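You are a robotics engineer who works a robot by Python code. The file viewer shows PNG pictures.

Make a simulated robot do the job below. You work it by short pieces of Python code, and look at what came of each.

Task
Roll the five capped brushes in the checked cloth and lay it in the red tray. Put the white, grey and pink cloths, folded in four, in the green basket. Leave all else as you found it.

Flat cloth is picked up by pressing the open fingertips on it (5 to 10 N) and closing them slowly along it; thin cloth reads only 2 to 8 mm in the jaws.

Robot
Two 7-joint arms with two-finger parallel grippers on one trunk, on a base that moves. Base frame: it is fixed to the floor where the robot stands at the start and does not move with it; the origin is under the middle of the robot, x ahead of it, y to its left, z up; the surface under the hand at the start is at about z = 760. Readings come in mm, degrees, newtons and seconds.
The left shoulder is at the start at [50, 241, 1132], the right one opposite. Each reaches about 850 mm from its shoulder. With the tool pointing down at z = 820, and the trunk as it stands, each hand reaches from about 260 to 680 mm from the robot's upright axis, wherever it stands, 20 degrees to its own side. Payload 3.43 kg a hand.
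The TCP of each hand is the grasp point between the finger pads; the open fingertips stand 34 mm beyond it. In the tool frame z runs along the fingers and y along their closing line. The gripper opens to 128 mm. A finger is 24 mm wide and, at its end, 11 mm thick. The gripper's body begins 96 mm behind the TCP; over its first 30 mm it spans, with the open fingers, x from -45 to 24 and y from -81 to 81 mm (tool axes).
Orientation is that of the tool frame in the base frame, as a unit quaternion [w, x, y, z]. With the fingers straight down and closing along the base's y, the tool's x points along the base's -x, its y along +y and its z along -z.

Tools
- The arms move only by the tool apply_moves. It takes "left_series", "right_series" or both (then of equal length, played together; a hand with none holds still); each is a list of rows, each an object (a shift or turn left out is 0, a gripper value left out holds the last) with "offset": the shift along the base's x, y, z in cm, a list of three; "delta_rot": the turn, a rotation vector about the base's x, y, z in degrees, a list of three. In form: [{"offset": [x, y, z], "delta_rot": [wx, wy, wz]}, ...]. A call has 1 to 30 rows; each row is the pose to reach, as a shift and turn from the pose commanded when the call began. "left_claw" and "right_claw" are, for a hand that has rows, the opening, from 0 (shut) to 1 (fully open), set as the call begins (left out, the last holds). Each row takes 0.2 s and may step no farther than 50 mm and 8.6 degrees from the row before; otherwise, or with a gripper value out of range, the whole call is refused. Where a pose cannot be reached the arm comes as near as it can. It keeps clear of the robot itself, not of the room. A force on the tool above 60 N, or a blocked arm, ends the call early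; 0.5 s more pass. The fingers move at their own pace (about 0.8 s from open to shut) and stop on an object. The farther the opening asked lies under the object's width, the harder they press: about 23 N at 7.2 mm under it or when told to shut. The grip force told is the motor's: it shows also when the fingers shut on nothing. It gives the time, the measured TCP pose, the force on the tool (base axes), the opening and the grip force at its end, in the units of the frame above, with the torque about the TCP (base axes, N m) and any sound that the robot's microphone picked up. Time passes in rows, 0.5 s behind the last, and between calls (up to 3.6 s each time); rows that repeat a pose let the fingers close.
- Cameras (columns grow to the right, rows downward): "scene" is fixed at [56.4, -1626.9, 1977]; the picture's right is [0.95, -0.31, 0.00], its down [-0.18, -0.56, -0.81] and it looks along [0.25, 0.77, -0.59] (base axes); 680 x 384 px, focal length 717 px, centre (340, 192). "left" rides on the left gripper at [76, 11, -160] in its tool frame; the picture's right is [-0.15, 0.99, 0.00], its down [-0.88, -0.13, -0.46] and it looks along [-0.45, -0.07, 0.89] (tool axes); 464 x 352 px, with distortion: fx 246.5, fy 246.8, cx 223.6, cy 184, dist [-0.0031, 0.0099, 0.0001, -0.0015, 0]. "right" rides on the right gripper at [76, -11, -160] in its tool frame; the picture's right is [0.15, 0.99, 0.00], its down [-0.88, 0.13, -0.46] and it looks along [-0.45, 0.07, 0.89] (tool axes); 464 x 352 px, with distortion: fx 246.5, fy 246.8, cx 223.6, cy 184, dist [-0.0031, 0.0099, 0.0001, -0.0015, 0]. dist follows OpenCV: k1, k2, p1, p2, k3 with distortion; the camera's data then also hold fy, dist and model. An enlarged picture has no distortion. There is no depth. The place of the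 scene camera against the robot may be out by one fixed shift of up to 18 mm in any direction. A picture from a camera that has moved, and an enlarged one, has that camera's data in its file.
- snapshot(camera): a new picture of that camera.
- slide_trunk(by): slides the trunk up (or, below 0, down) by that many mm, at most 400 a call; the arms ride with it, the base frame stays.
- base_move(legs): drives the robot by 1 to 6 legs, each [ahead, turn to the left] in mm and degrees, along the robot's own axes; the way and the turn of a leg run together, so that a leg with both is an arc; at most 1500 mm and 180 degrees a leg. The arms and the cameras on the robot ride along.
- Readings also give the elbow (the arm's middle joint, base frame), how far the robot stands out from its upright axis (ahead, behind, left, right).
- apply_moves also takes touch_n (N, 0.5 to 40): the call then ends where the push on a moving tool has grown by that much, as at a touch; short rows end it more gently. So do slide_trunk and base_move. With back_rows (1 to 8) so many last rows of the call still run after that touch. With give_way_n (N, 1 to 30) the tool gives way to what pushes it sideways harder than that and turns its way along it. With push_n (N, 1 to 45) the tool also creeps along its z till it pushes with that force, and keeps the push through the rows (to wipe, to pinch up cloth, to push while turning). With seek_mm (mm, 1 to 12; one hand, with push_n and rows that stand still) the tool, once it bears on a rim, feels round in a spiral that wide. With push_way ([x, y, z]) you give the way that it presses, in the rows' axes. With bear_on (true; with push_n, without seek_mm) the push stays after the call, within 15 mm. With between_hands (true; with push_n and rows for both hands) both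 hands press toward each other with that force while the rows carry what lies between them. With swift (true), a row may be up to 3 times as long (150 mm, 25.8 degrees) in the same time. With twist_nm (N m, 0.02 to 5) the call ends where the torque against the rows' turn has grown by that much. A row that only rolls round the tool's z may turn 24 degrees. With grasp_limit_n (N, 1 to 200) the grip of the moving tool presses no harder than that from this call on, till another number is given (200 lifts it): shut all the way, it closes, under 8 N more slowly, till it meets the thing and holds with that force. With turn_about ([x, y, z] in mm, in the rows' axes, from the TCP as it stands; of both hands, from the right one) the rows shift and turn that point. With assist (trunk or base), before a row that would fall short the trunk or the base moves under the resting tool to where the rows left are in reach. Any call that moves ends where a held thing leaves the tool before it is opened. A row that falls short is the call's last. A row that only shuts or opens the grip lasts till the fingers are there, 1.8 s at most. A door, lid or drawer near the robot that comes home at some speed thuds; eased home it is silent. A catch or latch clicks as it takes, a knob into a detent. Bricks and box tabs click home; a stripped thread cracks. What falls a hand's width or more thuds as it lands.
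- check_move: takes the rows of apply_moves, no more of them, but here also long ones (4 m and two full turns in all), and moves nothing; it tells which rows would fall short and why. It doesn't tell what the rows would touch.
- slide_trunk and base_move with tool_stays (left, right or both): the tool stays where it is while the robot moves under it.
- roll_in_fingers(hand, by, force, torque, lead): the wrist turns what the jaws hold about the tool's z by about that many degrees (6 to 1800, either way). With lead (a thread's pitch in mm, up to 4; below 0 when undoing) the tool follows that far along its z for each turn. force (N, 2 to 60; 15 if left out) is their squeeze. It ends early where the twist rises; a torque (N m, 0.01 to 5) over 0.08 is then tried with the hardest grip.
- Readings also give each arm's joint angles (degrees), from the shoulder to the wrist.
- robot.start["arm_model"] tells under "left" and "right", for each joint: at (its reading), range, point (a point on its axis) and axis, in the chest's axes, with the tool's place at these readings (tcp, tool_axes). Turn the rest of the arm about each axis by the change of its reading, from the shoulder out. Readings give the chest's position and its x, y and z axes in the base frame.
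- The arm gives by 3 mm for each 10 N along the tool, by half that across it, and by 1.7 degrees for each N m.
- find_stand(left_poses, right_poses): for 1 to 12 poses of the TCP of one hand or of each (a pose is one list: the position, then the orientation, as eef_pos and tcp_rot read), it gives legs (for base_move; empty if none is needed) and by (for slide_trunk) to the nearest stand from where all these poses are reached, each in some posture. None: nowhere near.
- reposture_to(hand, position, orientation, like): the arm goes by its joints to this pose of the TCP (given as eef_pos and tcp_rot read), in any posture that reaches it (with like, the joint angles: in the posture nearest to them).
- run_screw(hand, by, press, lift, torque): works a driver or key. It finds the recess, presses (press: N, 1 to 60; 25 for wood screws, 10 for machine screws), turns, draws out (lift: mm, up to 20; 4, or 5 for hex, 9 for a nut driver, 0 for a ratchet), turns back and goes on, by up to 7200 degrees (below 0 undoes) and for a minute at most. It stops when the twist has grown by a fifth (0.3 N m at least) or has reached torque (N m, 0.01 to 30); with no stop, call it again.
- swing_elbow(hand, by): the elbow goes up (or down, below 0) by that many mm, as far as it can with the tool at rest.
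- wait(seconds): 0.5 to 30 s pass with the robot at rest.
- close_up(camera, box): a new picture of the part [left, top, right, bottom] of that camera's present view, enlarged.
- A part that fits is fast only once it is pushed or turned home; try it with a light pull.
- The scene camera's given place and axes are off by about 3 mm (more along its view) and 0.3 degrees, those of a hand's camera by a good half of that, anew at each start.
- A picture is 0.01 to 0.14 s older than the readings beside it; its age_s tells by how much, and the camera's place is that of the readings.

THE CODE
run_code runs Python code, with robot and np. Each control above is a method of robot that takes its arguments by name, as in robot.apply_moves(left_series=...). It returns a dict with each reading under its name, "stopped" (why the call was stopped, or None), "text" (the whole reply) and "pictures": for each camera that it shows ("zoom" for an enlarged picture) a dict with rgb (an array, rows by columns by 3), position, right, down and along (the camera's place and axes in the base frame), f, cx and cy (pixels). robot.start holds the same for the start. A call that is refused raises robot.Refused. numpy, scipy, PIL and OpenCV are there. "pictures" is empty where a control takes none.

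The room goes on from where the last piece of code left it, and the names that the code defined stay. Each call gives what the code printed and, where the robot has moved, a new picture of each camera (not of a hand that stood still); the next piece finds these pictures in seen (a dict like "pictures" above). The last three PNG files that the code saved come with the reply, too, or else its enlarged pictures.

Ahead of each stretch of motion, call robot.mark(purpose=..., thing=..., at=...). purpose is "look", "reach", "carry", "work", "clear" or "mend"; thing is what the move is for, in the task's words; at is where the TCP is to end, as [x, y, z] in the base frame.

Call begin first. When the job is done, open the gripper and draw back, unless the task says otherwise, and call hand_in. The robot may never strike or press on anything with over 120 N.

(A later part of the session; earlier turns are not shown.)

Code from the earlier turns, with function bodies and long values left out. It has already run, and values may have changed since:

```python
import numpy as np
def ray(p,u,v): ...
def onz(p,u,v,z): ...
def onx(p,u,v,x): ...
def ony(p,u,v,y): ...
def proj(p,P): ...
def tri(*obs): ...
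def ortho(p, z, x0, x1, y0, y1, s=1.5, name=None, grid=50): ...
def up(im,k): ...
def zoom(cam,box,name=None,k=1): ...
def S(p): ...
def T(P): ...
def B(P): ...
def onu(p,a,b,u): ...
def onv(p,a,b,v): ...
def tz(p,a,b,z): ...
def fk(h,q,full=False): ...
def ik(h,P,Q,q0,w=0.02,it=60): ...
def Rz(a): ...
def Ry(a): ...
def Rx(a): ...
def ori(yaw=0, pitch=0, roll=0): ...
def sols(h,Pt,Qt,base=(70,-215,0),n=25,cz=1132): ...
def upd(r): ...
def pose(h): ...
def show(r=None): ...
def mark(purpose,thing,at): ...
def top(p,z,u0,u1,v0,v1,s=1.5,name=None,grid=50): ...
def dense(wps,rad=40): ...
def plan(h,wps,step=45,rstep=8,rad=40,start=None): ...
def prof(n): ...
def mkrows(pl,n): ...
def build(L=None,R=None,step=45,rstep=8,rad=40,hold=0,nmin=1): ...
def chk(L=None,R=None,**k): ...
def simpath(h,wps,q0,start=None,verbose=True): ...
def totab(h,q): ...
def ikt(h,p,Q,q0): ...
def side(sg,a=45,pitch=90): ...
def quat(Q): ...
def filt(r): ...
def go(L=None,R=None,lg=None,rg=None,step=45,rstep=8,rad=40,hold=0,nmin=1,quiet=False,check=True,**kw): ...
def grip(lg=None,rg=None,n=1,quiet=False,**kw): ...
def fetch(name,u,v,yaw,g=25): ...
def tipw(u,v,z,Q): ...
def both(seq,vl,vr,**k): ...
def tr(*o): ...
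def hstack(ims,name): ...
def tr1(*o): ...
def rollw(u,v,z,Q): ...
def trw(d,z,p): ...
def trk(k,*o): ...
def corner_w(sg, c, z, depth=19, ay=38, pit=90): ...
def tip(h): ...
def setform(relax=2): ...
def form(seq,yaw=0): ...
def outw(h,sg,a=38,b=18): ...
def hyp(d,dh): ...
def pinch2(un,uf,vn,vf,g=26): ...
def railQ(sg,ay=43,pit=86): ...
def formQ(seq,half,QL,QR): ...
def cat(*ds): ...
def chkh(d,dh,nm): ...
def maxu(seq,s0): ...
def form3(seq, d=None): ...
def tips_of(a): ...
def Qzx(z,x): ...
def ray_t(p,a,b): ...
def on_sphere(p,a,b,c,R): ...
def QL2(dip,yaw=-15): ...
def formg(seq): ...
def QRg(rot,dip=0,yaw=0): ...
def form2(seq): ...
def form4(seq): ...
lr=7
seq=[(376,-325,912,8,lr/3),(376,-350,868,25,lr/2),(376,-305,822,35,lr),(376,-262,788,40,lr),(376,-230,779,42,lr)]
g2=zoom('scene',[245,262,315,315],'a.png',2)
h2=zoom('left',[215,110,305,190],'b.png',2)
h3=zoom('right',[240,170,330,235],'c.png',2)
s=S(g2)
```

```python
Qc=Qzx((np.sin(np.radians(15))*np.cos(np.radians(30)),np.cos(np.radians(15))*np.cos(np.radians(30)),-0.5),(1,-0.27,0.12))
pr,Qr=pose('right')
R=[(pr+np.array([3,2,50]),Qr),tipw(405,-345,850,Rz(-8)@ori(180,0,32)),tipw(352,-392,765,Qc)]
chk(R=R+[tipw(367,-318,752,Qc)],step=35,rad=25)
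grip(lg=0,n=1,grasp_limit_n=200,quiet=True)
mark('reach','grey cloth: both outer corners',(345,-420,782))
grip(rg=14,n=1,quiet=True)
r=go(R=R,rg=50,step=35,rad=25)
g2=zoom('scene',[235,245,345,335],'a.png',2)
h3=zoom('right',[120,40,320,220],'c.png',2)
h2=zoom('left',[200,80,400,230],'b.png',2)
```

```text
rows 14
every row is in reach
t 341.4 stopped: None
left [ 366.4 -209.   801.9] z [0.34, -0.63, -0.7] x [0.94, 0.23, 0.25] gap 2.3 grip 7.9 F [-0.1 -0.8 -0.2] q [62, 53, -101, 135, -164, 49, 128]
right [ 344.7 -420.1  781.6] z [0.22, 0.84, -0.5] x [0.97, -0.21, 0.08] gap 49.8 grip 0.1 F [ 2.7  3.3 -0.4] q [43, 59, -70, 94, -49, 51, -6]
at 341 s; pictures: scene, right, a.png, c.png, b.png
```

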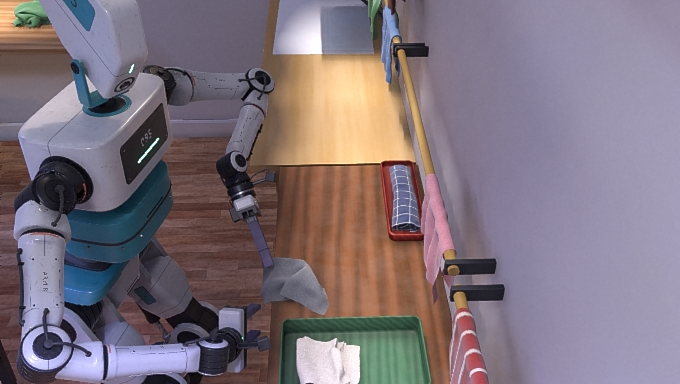

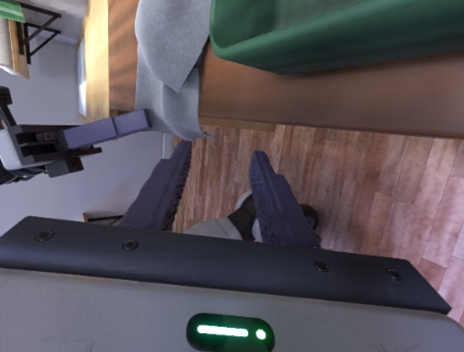

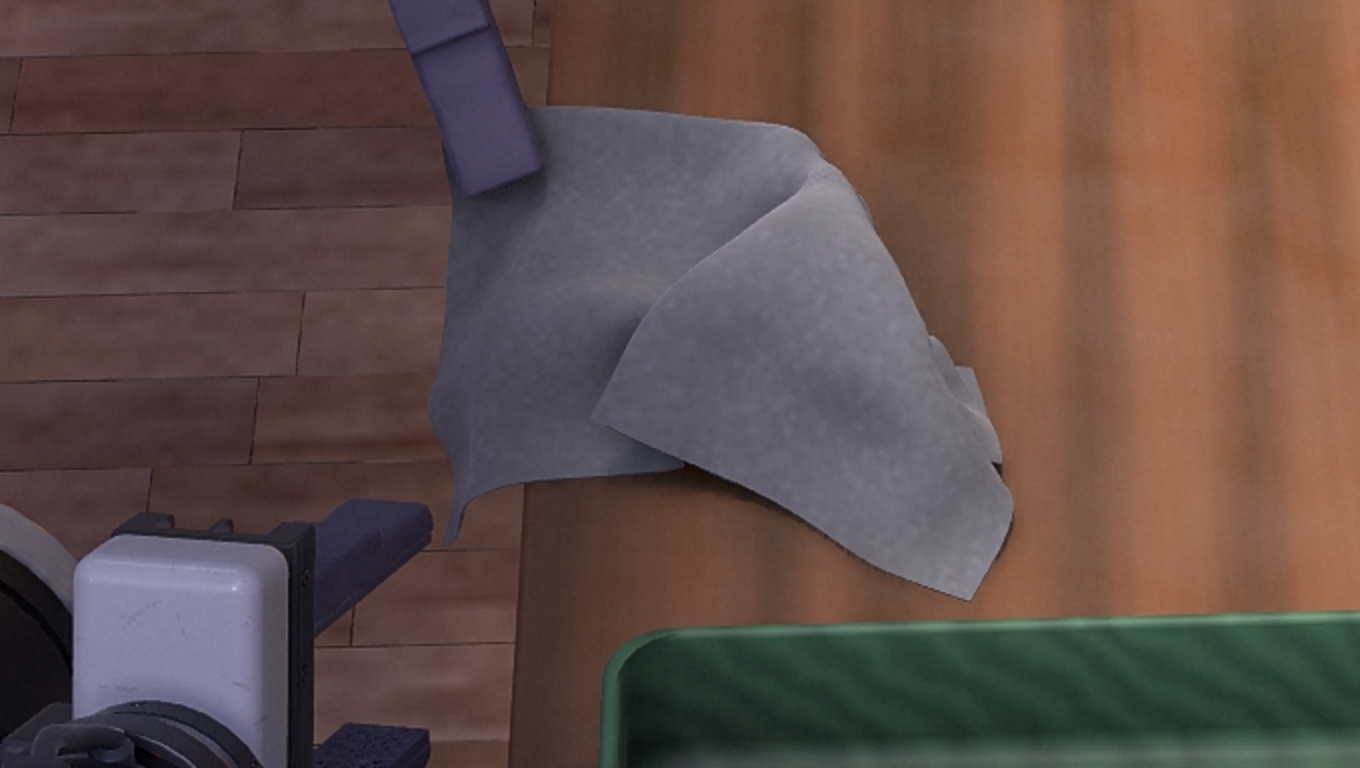

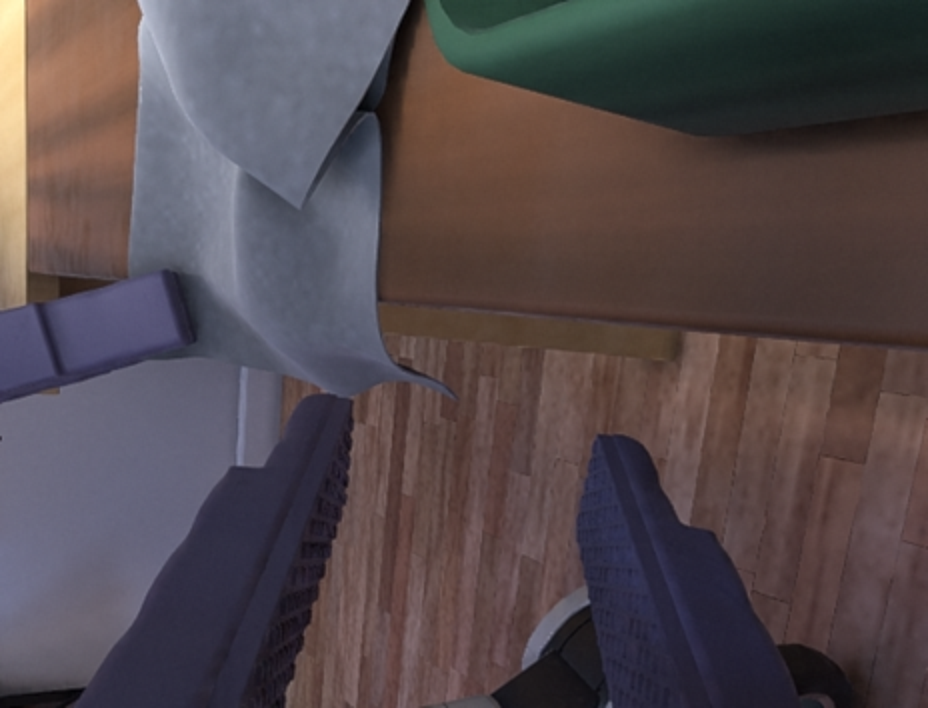

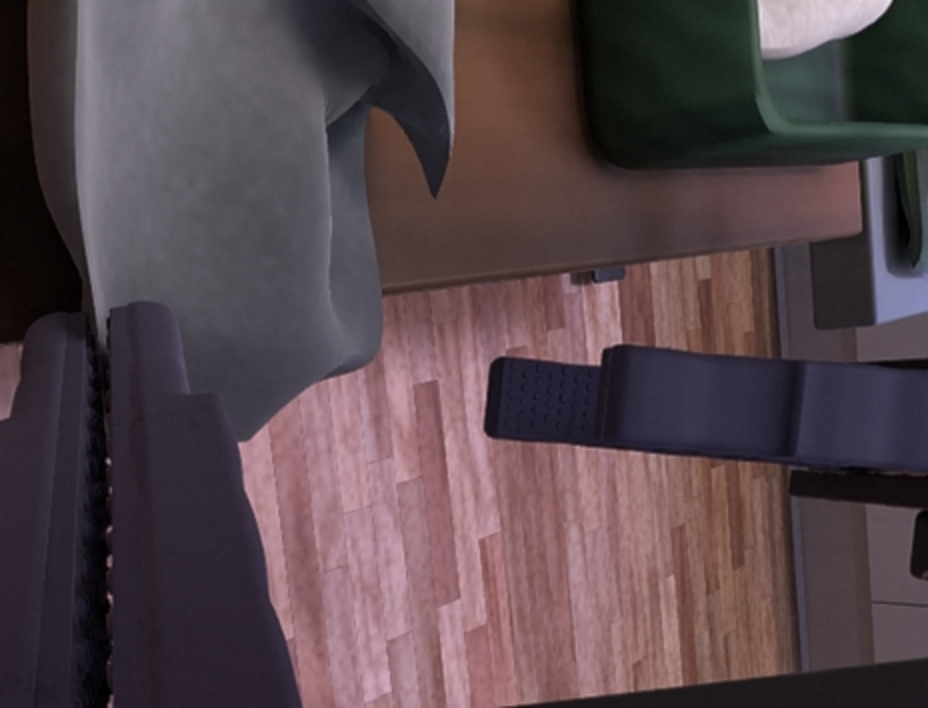

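```python
Qlook=Qzx((0.30,0.93,0.2),(-0.1,-0.2,1))
R=[tipw(325,-395,735,Qzx((0.26,0.93,-0.2),(0.6,0,0.8))),tipw(325,-385,690,Qlook)]
chk(R=R,step=35)
```

```text
rows 14
every row is in reach
at 341 s; pictures: scene
```

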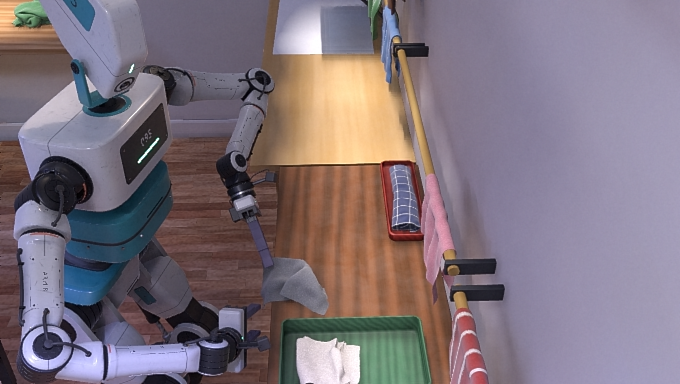

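```python
Qlook=Qzx((0.3,0.93,-0.2),(1,-0.3,0.08))
R=[tipw(320,-395,730,Qzx((0.26,0.89,-0.36),(1,-0.3,0.1))),tipw(318,-385,688,Qlook)]
p,Q=R[-1]; print(p+Q@np.array([100,0,-160]))
mark('look','grey cloth: hidden lower corner',(308,-417,695))
r=go(R=R,step=30)
h3=zoom('right',[100,0,330,170],'c.png',2)
```

```text
[ 355.  -595.   734.6]
t 342.9 stopped: None
left [ 366.3 -209.2  802. ] z [0.34, -0.63, -0.7] x [0.94, 0.23, 0.25] gap 2.3 grip 7.7 F [-0.  -0.6 -0.2] q [62, 53, -101, 135, -164, 49, 128]
right [ 308.2 -416.4  695.4] z [0.3, 0.93, -0.2] x [0.95, -0.29, 0.08] gap 49.8 grip 0.1 F [1.5 3.9 0.1] q [23, 48, -61, 71, -29, 63, -40]
at 343 s; pictures: scene, right, c.png
```

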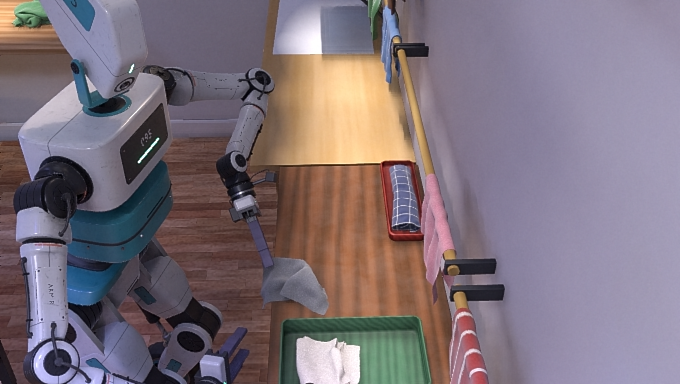

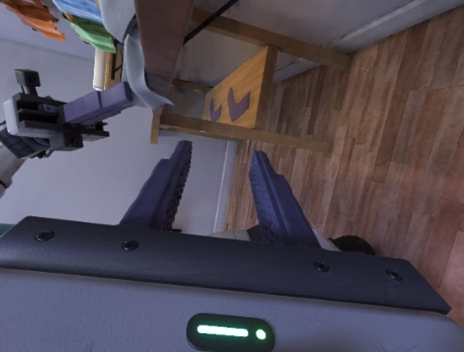

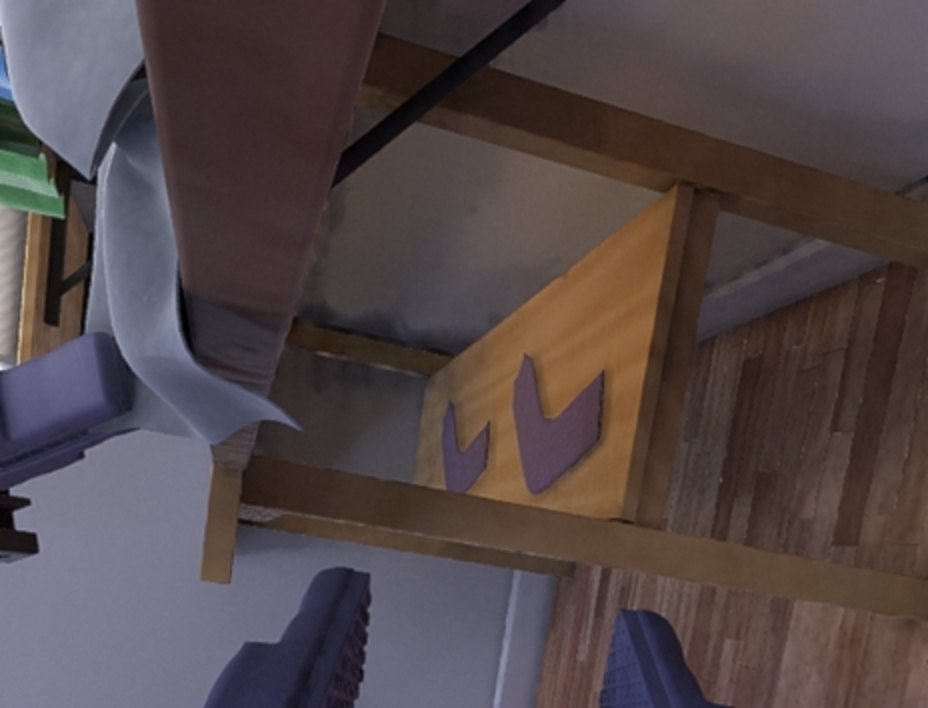

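```python
QLf=Rz(-88)@ori(180,20)
Qp=railQ(-1,78,68)
L=[tipw(385,-230,880,Rz(-15)@Rx(-25)@ori(180,20)),tipw(440,-215,1000,Rz(-55)@ori(180,20,-8)),tipw(470,-205,1080,QLf)]
R=[tipw(318,-410,820,Qzx((0.26,0.92,-0.3),(0.9,-0.1,0.4))),tipw(425,-435,895,Qp)]
chk(L=L,R=R,step=35)
mark('mend','grey cloth: hang it halved and take the other end of the fold',(420,-465,905))
r=go(L=L,R=R,step=35)
upd(robot.wait(seconds=1))
g=zoom('scene',[240,150,400,320],'a.png',2)
h3=zoom('right',[110,0,340,200],'c.png',2)
h2=zoom('left',[120,20,340,240],'b.png',2)
```

```text
rows 14
every row is in reach
t 346.3 stopped: None
left [ 469.2 -194.  1111.7] z [0.01, -0.34, -0.94] x [0.03, -0.94, 0.34] gap 2.3 grip 7.3 F [-0.9  0.3 -0.1] q [111, 38, -81, 92, -67, 91, -12]
right [ 418.3 -466.   907.9] z [0.19, 0.91, -0.37] x [0.08, 0.36, 0.93] gap 49.8 grip 0.1 F [ 1.9  4.3 -1.4] q [48, 49, -48, 78, -50, 77, -82]
at 348 s; pictures: scene, right, left, a.png, c.png, b.png
```

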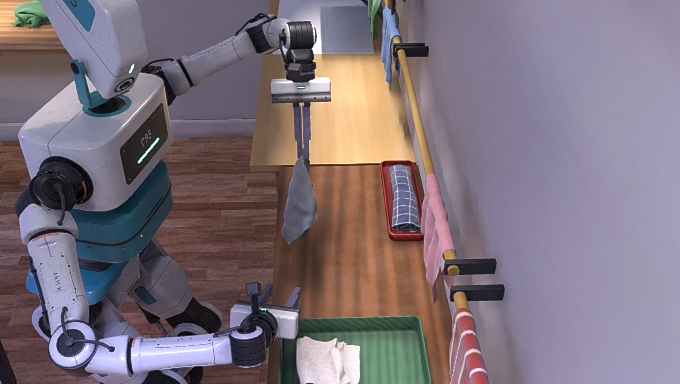

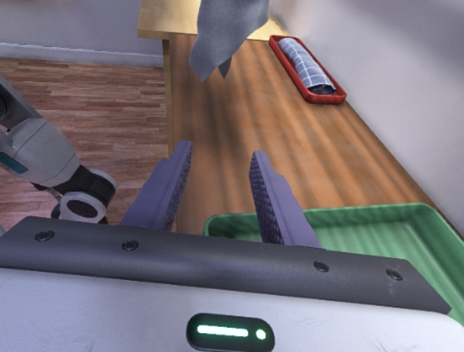

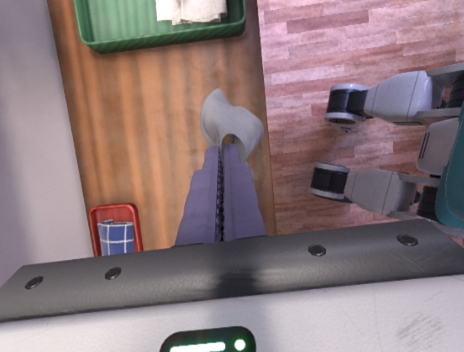

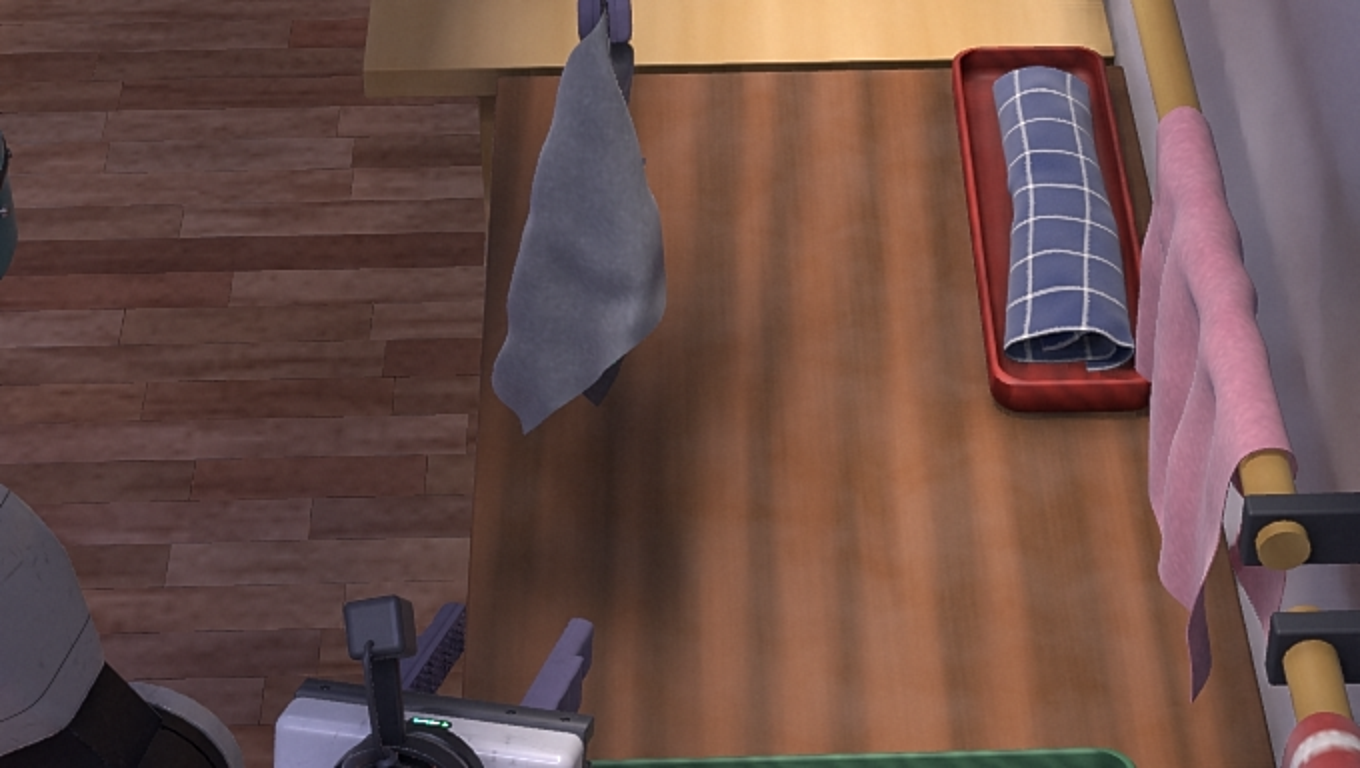

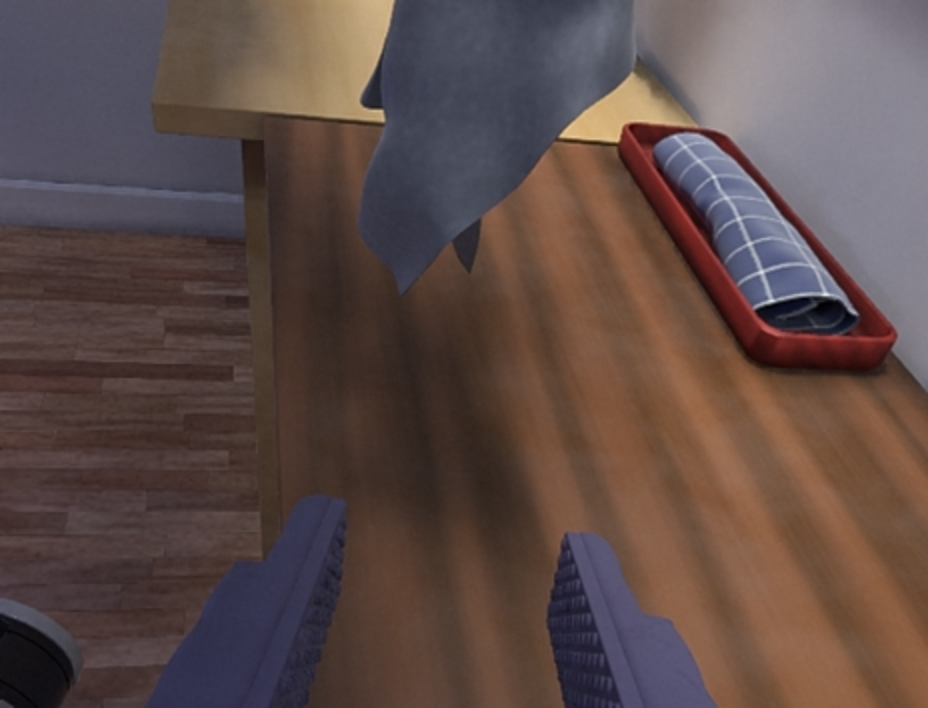

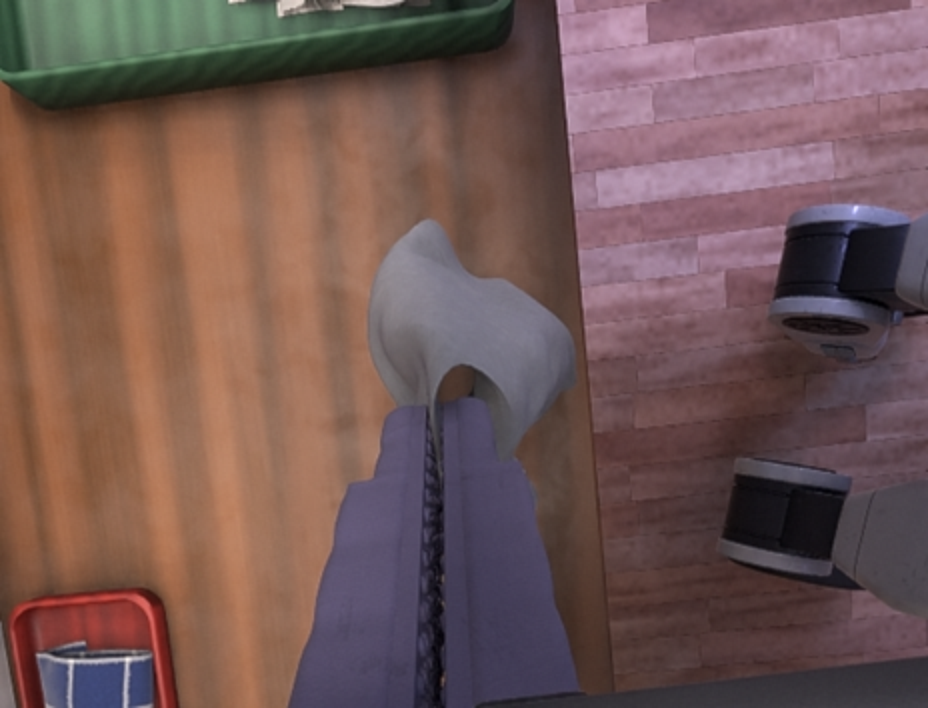

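```python
s=S(g)
print('C',tr((s,525,433),(h3,401,294)))
print('D',tr((s,597,405),(h3,469,274)))
print('fold',tr((s,665,310),(h3,635,70),(h2,428,220)))
print('Cflare',tr((s,493,385),(h3,360,220),(h2,574,360)))
print(tip('left'))
g=zoom('scene',[255,140,355,255],'a.png',2)
h3=zoom('right',[170,0,290,90],'c.png',2)
h2=zoom('left',[180,75,290,185],'b.png',2)
```

```text
C (array([ 424.4, -285.1,  888.3]), [3.5, 3.5])
D (array([ 458.7, -247.5,  876.7]), [0.7, 0.7])
fold (array([ 485.9, -289.7,  966.6]), [11.0, 6.3, 13.8])
Cflare (array([ 410.3, -238.1,  888.1]), [7.2, 6.2, 1.9])
[ 469.5 -205.  1079.6]
at 350 s; pictures: a.png, c.png, b.png
```

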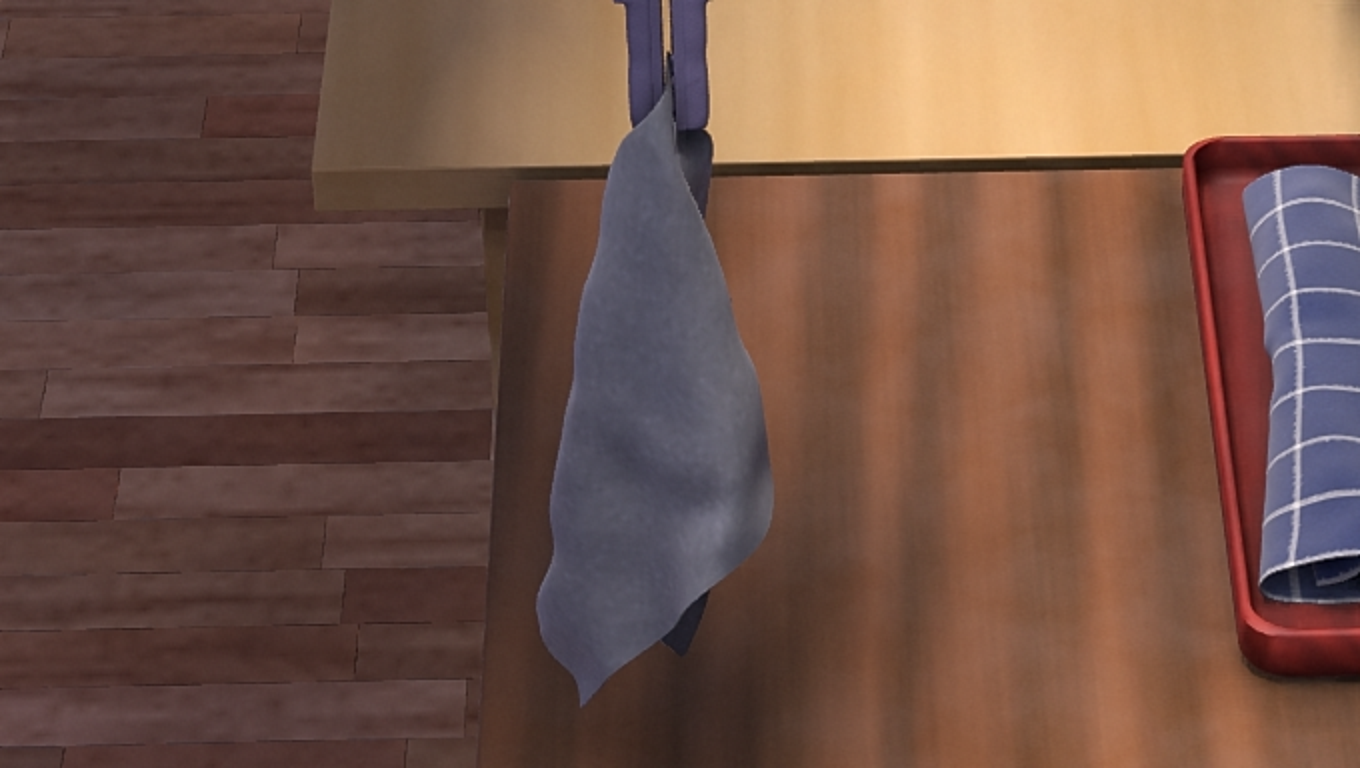

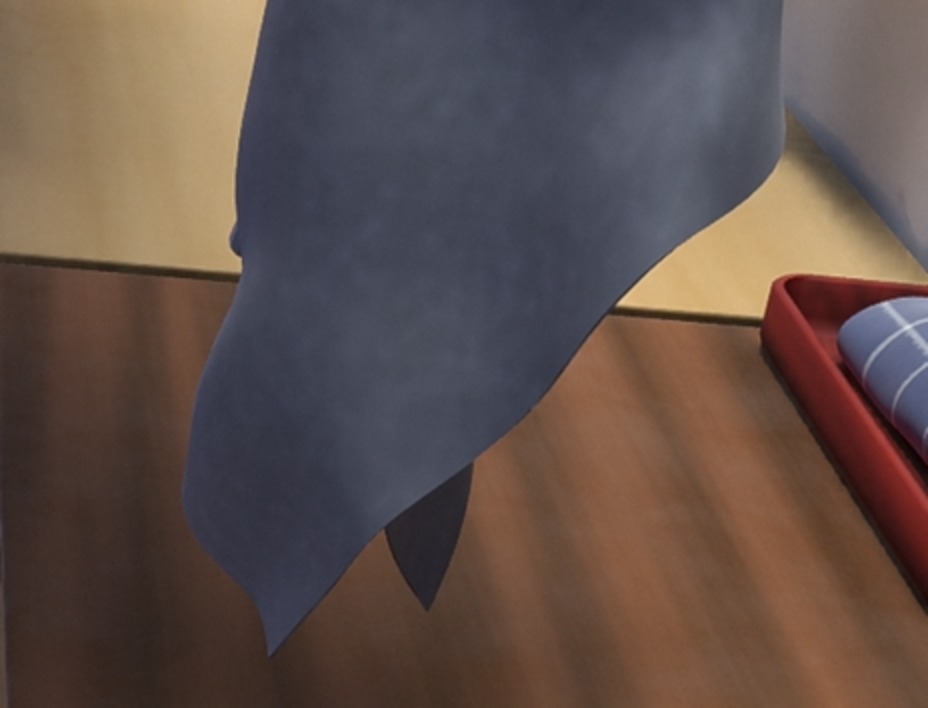

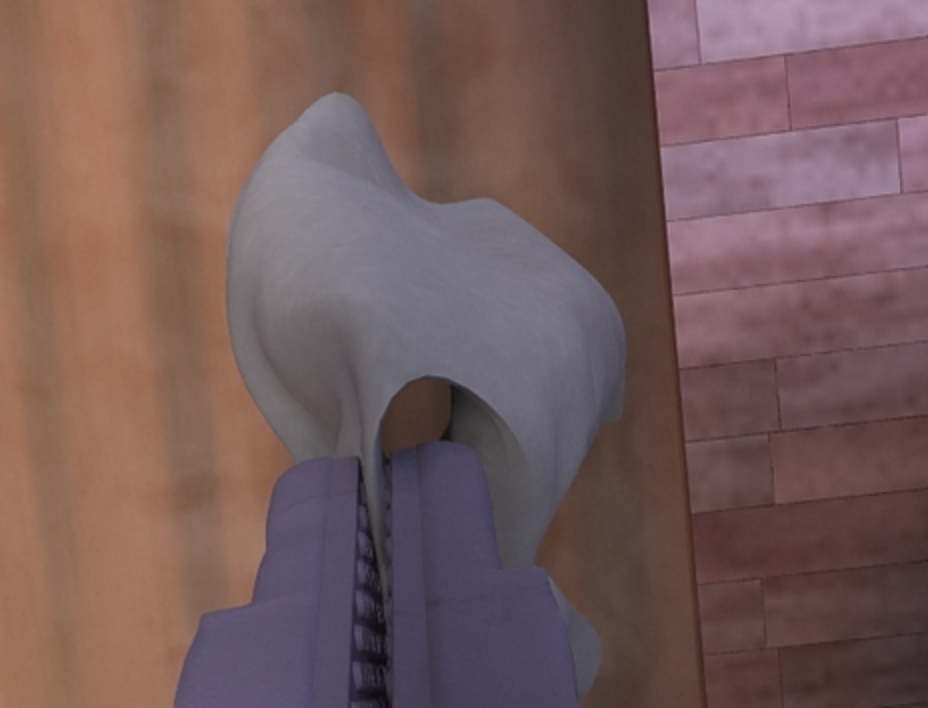

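```python
L=[tipw(480,-235,1060,Rz(25)@ori(180,20))]
R=[tipw(420,-420,965,railQ(-1,64,78))]
chk(L=L,R=R,step=30,rstep=7)
mark('mend','grey cloth: take a corner',(405,-450,972))
r=go(L=L,R=R,rg=32,step=30,rstep=7)
upd(robot.wait(seconds=1))
g=zoom('scene',[255,150,375,285],'a.png',2)
h3=zoom('right',[120,0,330,200],'c.png',2)
h2=zoom('left',[140,60,310,220],'b.png',2)
```

```text
rows 18
every row is in reach
t 353.7 stopped: None
left [ 469.6 -239.5 1092.2] z [0.31, 0.14, -0.94] x [0.85, 0.4, 0.34] gap 2.3 grip 7.9 F [-0.4  0.7  1. ] q [124, 12, -100, 85, -76, 98, 109]
right [ 405.8 -450.7  971.9] z [0.43, 0.88, -0.21] x [0.09, 0.19, 0.98] gap 31.9 grip 0.1 F [ 3.7  3.1 -2.3] q [36, 60, -39, 99, -42, 54, -75]
at 355 s; pictures: scene, right, left, a.png, c.png, b.png
```

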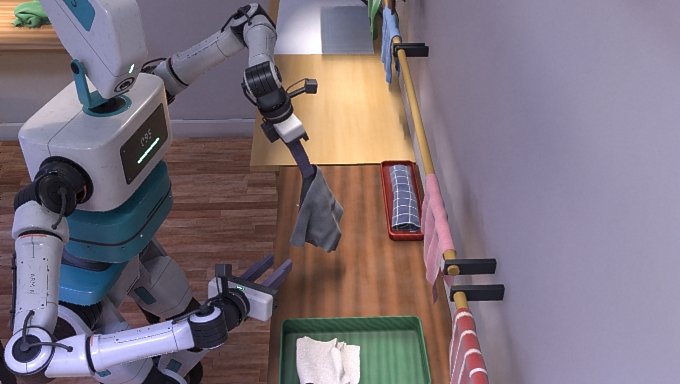

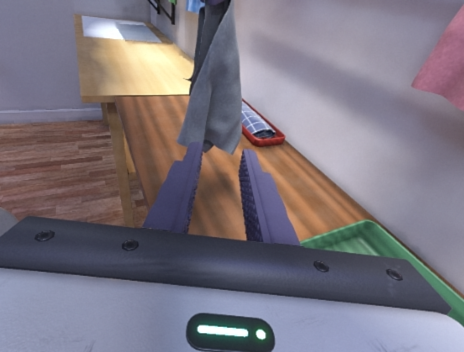

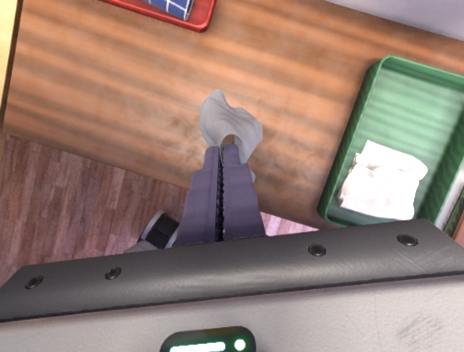

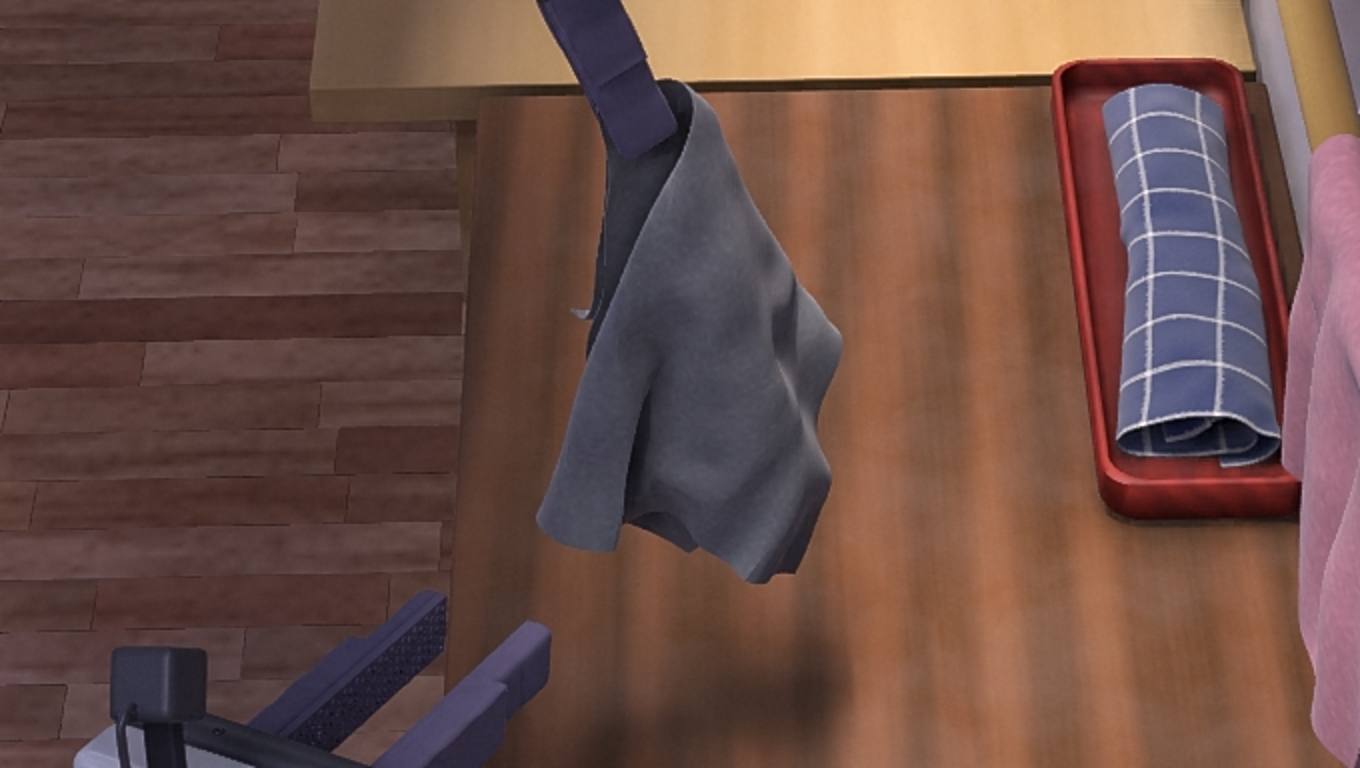

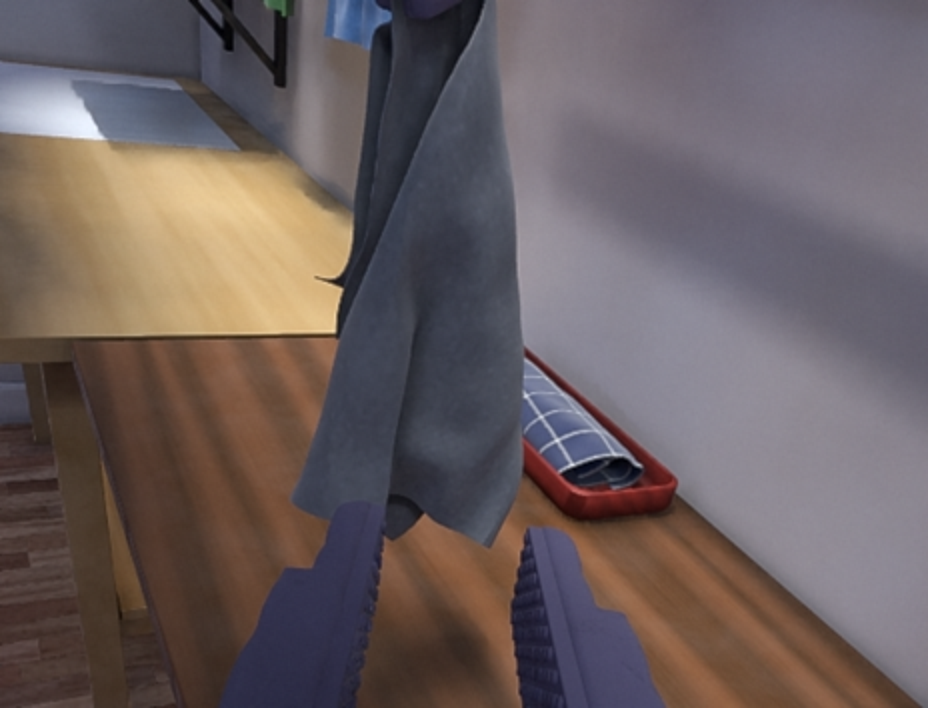

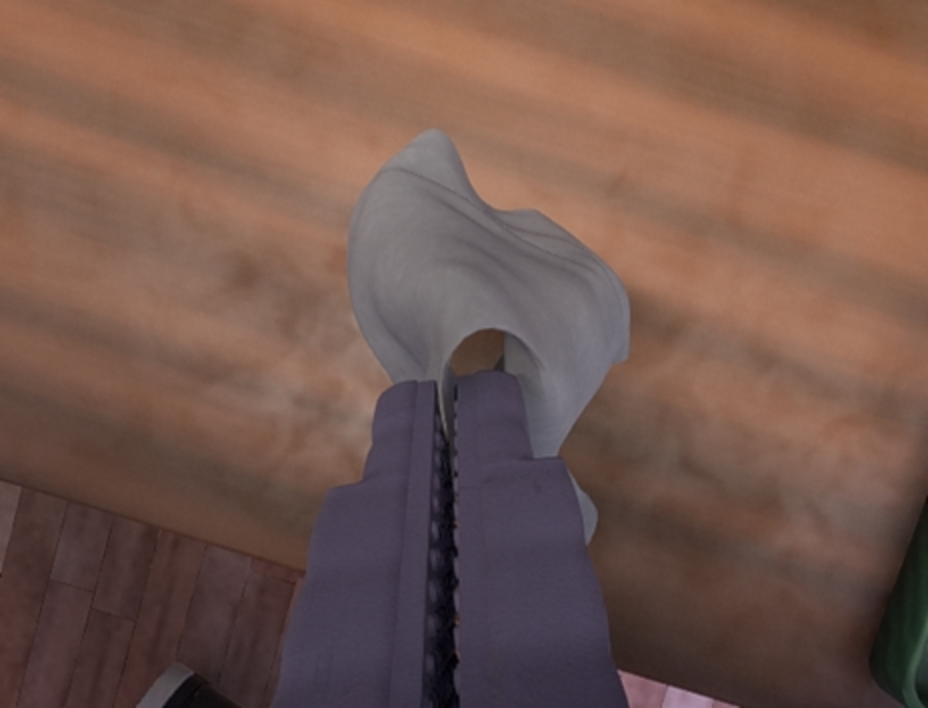

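```python
s=S(g)
print('hook',tr((s,571,313),(h3,315,277)))
print('C',tr((s,760,583),(h3,489,547)))
print('D',tr((s,690,552),(h3,392,540)))
print('flare',tr((s,537,520),(h3,293,500)))
print(tip('left'))
g=zoom('scene',[280,185,355,260],'a.png',2)
h3=zoom('right',[165,55,265,165],'c.png',2)
```

```text
hook (array([ 446.1, -229. ,  969. ]), [2.0, 2.0])
C (array([ 522.3, -271.7,  859.6]), [2.7, 2.7])
D (array([ 492.9, -226.6,  838.7]), [2.6, 2.6])
flare (array([ 429.7, -263.7,  889.7]), [2.9, 2.9])
[ 480.  -234.7 1060.3]
at 355 s; pictures: a.png, c.png
```

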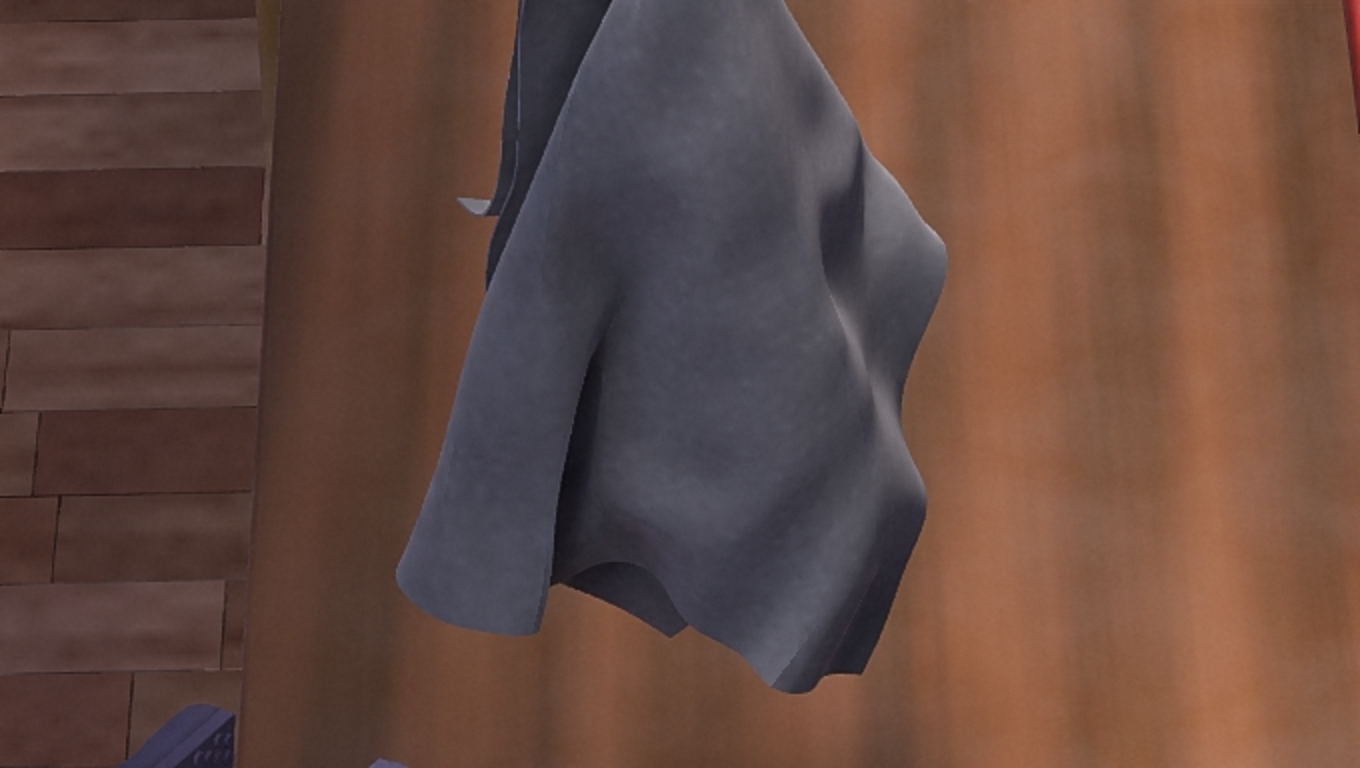

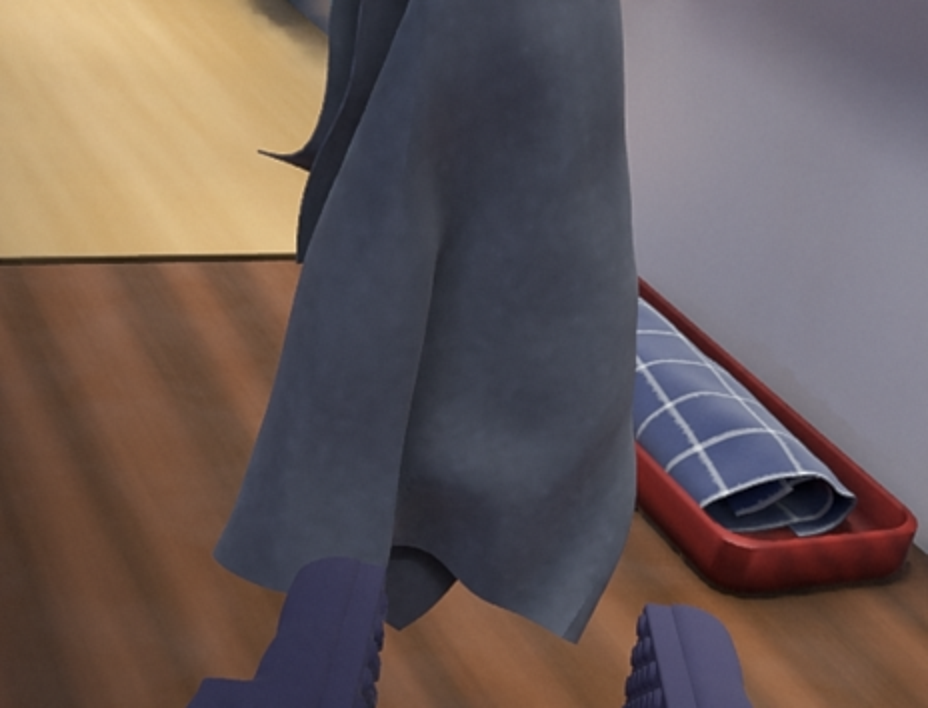

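```python
L=[tipw(470,-240,1150,Rz(58)@ori(180,20))]
D0=np.array([470,-240,1150])+Rz(33)@np.array([12.9,8.1,-221.6]); print(D0)
def Qaz(az,el,roll=0):
    z=np.array([np.cos(np.radians(el))*np.cos(np.radians(az)),np.cos(np.radians(el))*np.sin(np.radians(az)),np.sin(np.radians(el))])
    return Qzx(z,(0,0,1))@Rz(roll)
for el in(38,30,22):
    Qd=Qaz(46,el)
    R=[tipw(*(D0-75*Qd[:,2]+8*Qd[:,0]),Qd)]
    chk(L=L,R=R+[tipw(*(D0+22*Qd[:,2]+8*Qd[:,0]),Qd)],step=30)
```

```text
[ 476.4 -226.2  928.4]
rows 12
every row is in reach
rows 11
every row is in reach
rows 10
every row is in reach
at 355 s; pictures: scene
```

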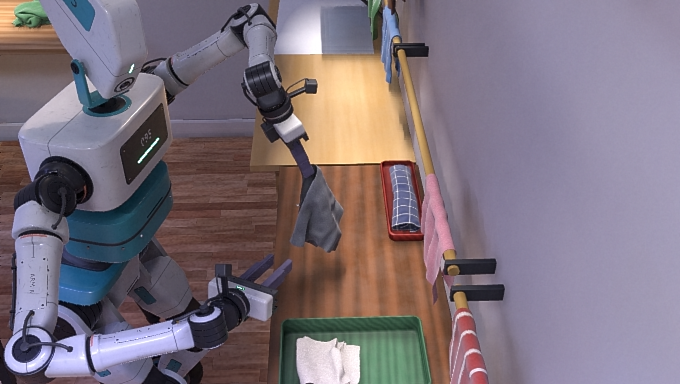

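```python
def handpts(p,Q):
    return np.array([p+Q@np.array([x,y,z]) for x in(-45,24) for y in(-81,81) for z in(-96,-140)]+[p+Q@np.array([100,y,-160]) for y in(-30,30)]+[p+Q@np.array([x,y,z]) for x in(-50,50) for y in(-50,50) for z in(-170,-280)])
L=[tipw(465,-240,1190,Rz(58)@ori(180,20))]
D0=np.array([465,-240,1190])+Rz(33)@np.array([12.9,8.1,-221.6])
Qd=Qaz(46,35)
R=[tipw(*(D0-80*Qd[:,2]+4*Qd[:,0]),Qd)]
for p,Q in R+[tipw(*(D0+22*Qd[:,2]+8*Qd[:,0]),Qd)]:
    w=handpts(p,Q); print(w[w[:,0]>370].round(0).tolist())
chk(L=L,R=R,step=30)
```

```text
[[427.0, -389.0, 814.0], [401.0, -415.0, 789.0], [399.0, -418.0, 871.0], [374.0, -444.0, 846.0]]
[[483.0, -331.0, 876.0], [458.0, -357.0, 851.0], [455.0, -359.0, 933.0], [430.0, -385.0, 907.0], [421.0, -351.0, 830.0], [381.0, -392.0, 912.0]]
rows 8
every row is in reach
at 355 s; pictures: scene
```

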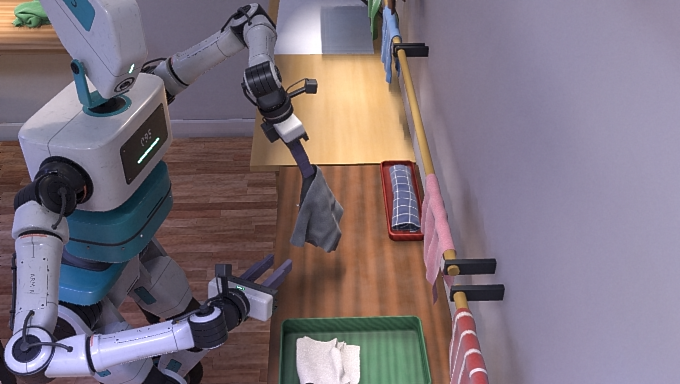

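```python
from scipy.spatial.transform import Rotation as Rot
def rows_poses(a,h):
    p,Q=pose(h); return [(p+T(np.array(row['offset'])*10),Rot.from_rotvec(np.radians(T(np.array(row['delta_rot'],float)))).as_matrix()@Q) for row in a[h+'_series']]
def dense(p,Q,gap=30):
    P=[[x,y,z] for x in(-45,-10,24) for y in np.linspace(-81,81,9) for z in(-96,-118,-140)]+[[x,y,z] for x in(60,100) for y in(-30,0,30) for z in(-145,-180)]+[[45*np.cos(t),45*np.sin(t),z] for t in np.linspace(0,6.28,9) for z in(-170,-220,-280)]
    P+=[[x,sg*(gap/2+th),z] for x in(-12,12) for sg in(-1,1) for z,th in((34,11),(10,11),(0,16),(-40,19),(-90,22))]
    return p+np.array(P,float)@Q.T
BOX={'table':([384,-660,722],[802,225,760]),'bkL':([412,-442,760],[724,-434,806]),'bkR':([412,-634,760],[724,-626,806]),'bkN':([412,-634,760],[420,-434,806]),'bkF':([716,-634,760],[724,-434,806]),'wall':([802,-2000,0],[900,2000,3000]),'rail':([715,-640,1132],[740,900,1156]),'pink':([703,-600,1003],[745,-370,1156]),'stripe':([700,-1000,990],[745,-660,1160]),'tray':([686,-133,760],[790,220,800])}
def clear(L=None,R=None,gap=30,skip=(),**k):
    a=build(L,R,**k)
    for h in('left','right'):
        if h+'_series' not in a: continue
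        res={}
        for i,(p,Q) in enumerate(rows_poses(a,h)):
            w=dense(p,Q,gap)
            for n,(lo,hi) in BOX.items():
                if n in skip: continue
                d=np.linalg.norm(np.maximum(np.maximum(np.array(lo)-w,w-np.array(hi)),0),axis=1).min()
                if d<res.get(n,(45,))[0]: res[n]=(round(float(d)),i+1)
        print(h,res)
R=[tipw(410,-340,950,Qaz(54,8)),tipw(*(D0-80*Qd[:,2]+4*Qd[:,0]),Qd)]
clear(L,R,step=30); chk(L=L,R=R,step=30)
```

```text
Traceback (most recent call last):
  File "code182", line 10, in clear
    a=build(L,R,**k)
  File "code15", line 33, in build
    pls={h:plan(h,w,step,rstep,rad) for h,w in(('left',L),('right',R)) if w is not None}
           ~~~~^^^^^^^^^^^^^^^^^^^^
  File "code15", line 18, in plan
    P,t,sl=dense(wps,rad); Rr=sl(t)
           ~~~~~^^^^^^^^^
  File "code182", line 7, in dense
    return p+np.array(P,float)@Q.T
                               ^^^
AttributeError: 'int' object has no attribute 'T'
at 355 s; pictures: none, as the robot has not moved
```

```python
hpts=dense
import linecache
src=linecache.getlines('code15'); i0=[i for i,l in enumerate(src) if l.startswith('def dense')][0]; i1=[i for i,l in enumerate(src) if l.startswith('def plan')][0]
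exec(''.join(src[i0:i1]),globals())
def clear(L=None,R=None,gap=30,skip=(),**k):
    a=build(L,R,**k)
    for h in('left','right'):
        if h+'_series' not in a: continue
        res={}
        for i,(p,Q) in enumerate(rows_poses(a,h)):
            w=hpts(p,Q,gap)
            for n,(lo,hi) in BOX.items():
                if n in skip: continue
                d=np.linalg.norm(np.maximum(np.maximum(np.array(lo)-w,w-np.array(hi)),0),axis=1).min()
                if d<res.get(n,(45,))[0]: res[n]=(round(float(d)),i+1)
        print(h,res)
clear(L,R,step=30); chk(L=L,R=R,step=30)
```

```text
left {}
right {'bkL': (15, 7), 'bkN': (15, 7), 'table': (29, 8)}
rows 8
every row is in reach
at 355 s; pictures: scene
```

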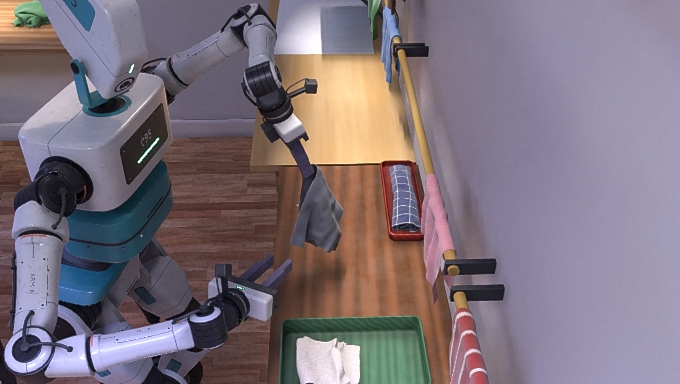

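```python
L=[tipw(465,-215,1192,Rz(58)@ori(180,20))]
D0=np.array([465,-215,1192])+Rz(33)@np.array([12.9,8.1,-221.6])
R=[tipw(405,-325,950,Qaz(54,8)),tipw(*(D0-80*Qd[:,2]+4*Qd[:,0]),Qd)]
clear(L,R,step=30)
r=go(L=L,R=R,rg=30,step=26,rstep=7)
upd(robot.wait(seconds=1))
g=zoom('scene',[255,110,375,260],'a.png',2)
h3=zoom('right',[130,20,330,200],'c.png',2)
h2=zoom('left',[140,60,310,220],'b.png',2)
```

```text
left {}
right {'bkL': (25, 7), 'bkN': (25, 7), 'table': (31, 9)}
t 357.4 stopped: None
left [ 458.9 -225.4 1223.6] z [0.18, 0.29, -0.94] x [0.5, 0.79, 0.35] gap 2.3 grip 7.8 F [-0.7  0.2 -0.2] q [141, -3, -116, 53, -53, 113, 117]
right [ 404.2 -269.2  908.4] z [0.57, 0.59, 0.58] x [-0.4, -0.41, 0.82] gap 28.9 grip 0.1 F [ 4.4  5.6 -2.8] q [0, 9, -26, 88, -29, 52, -133]
at 358 s; pictures: scene, right, left, a.png, c.png, b.png
```

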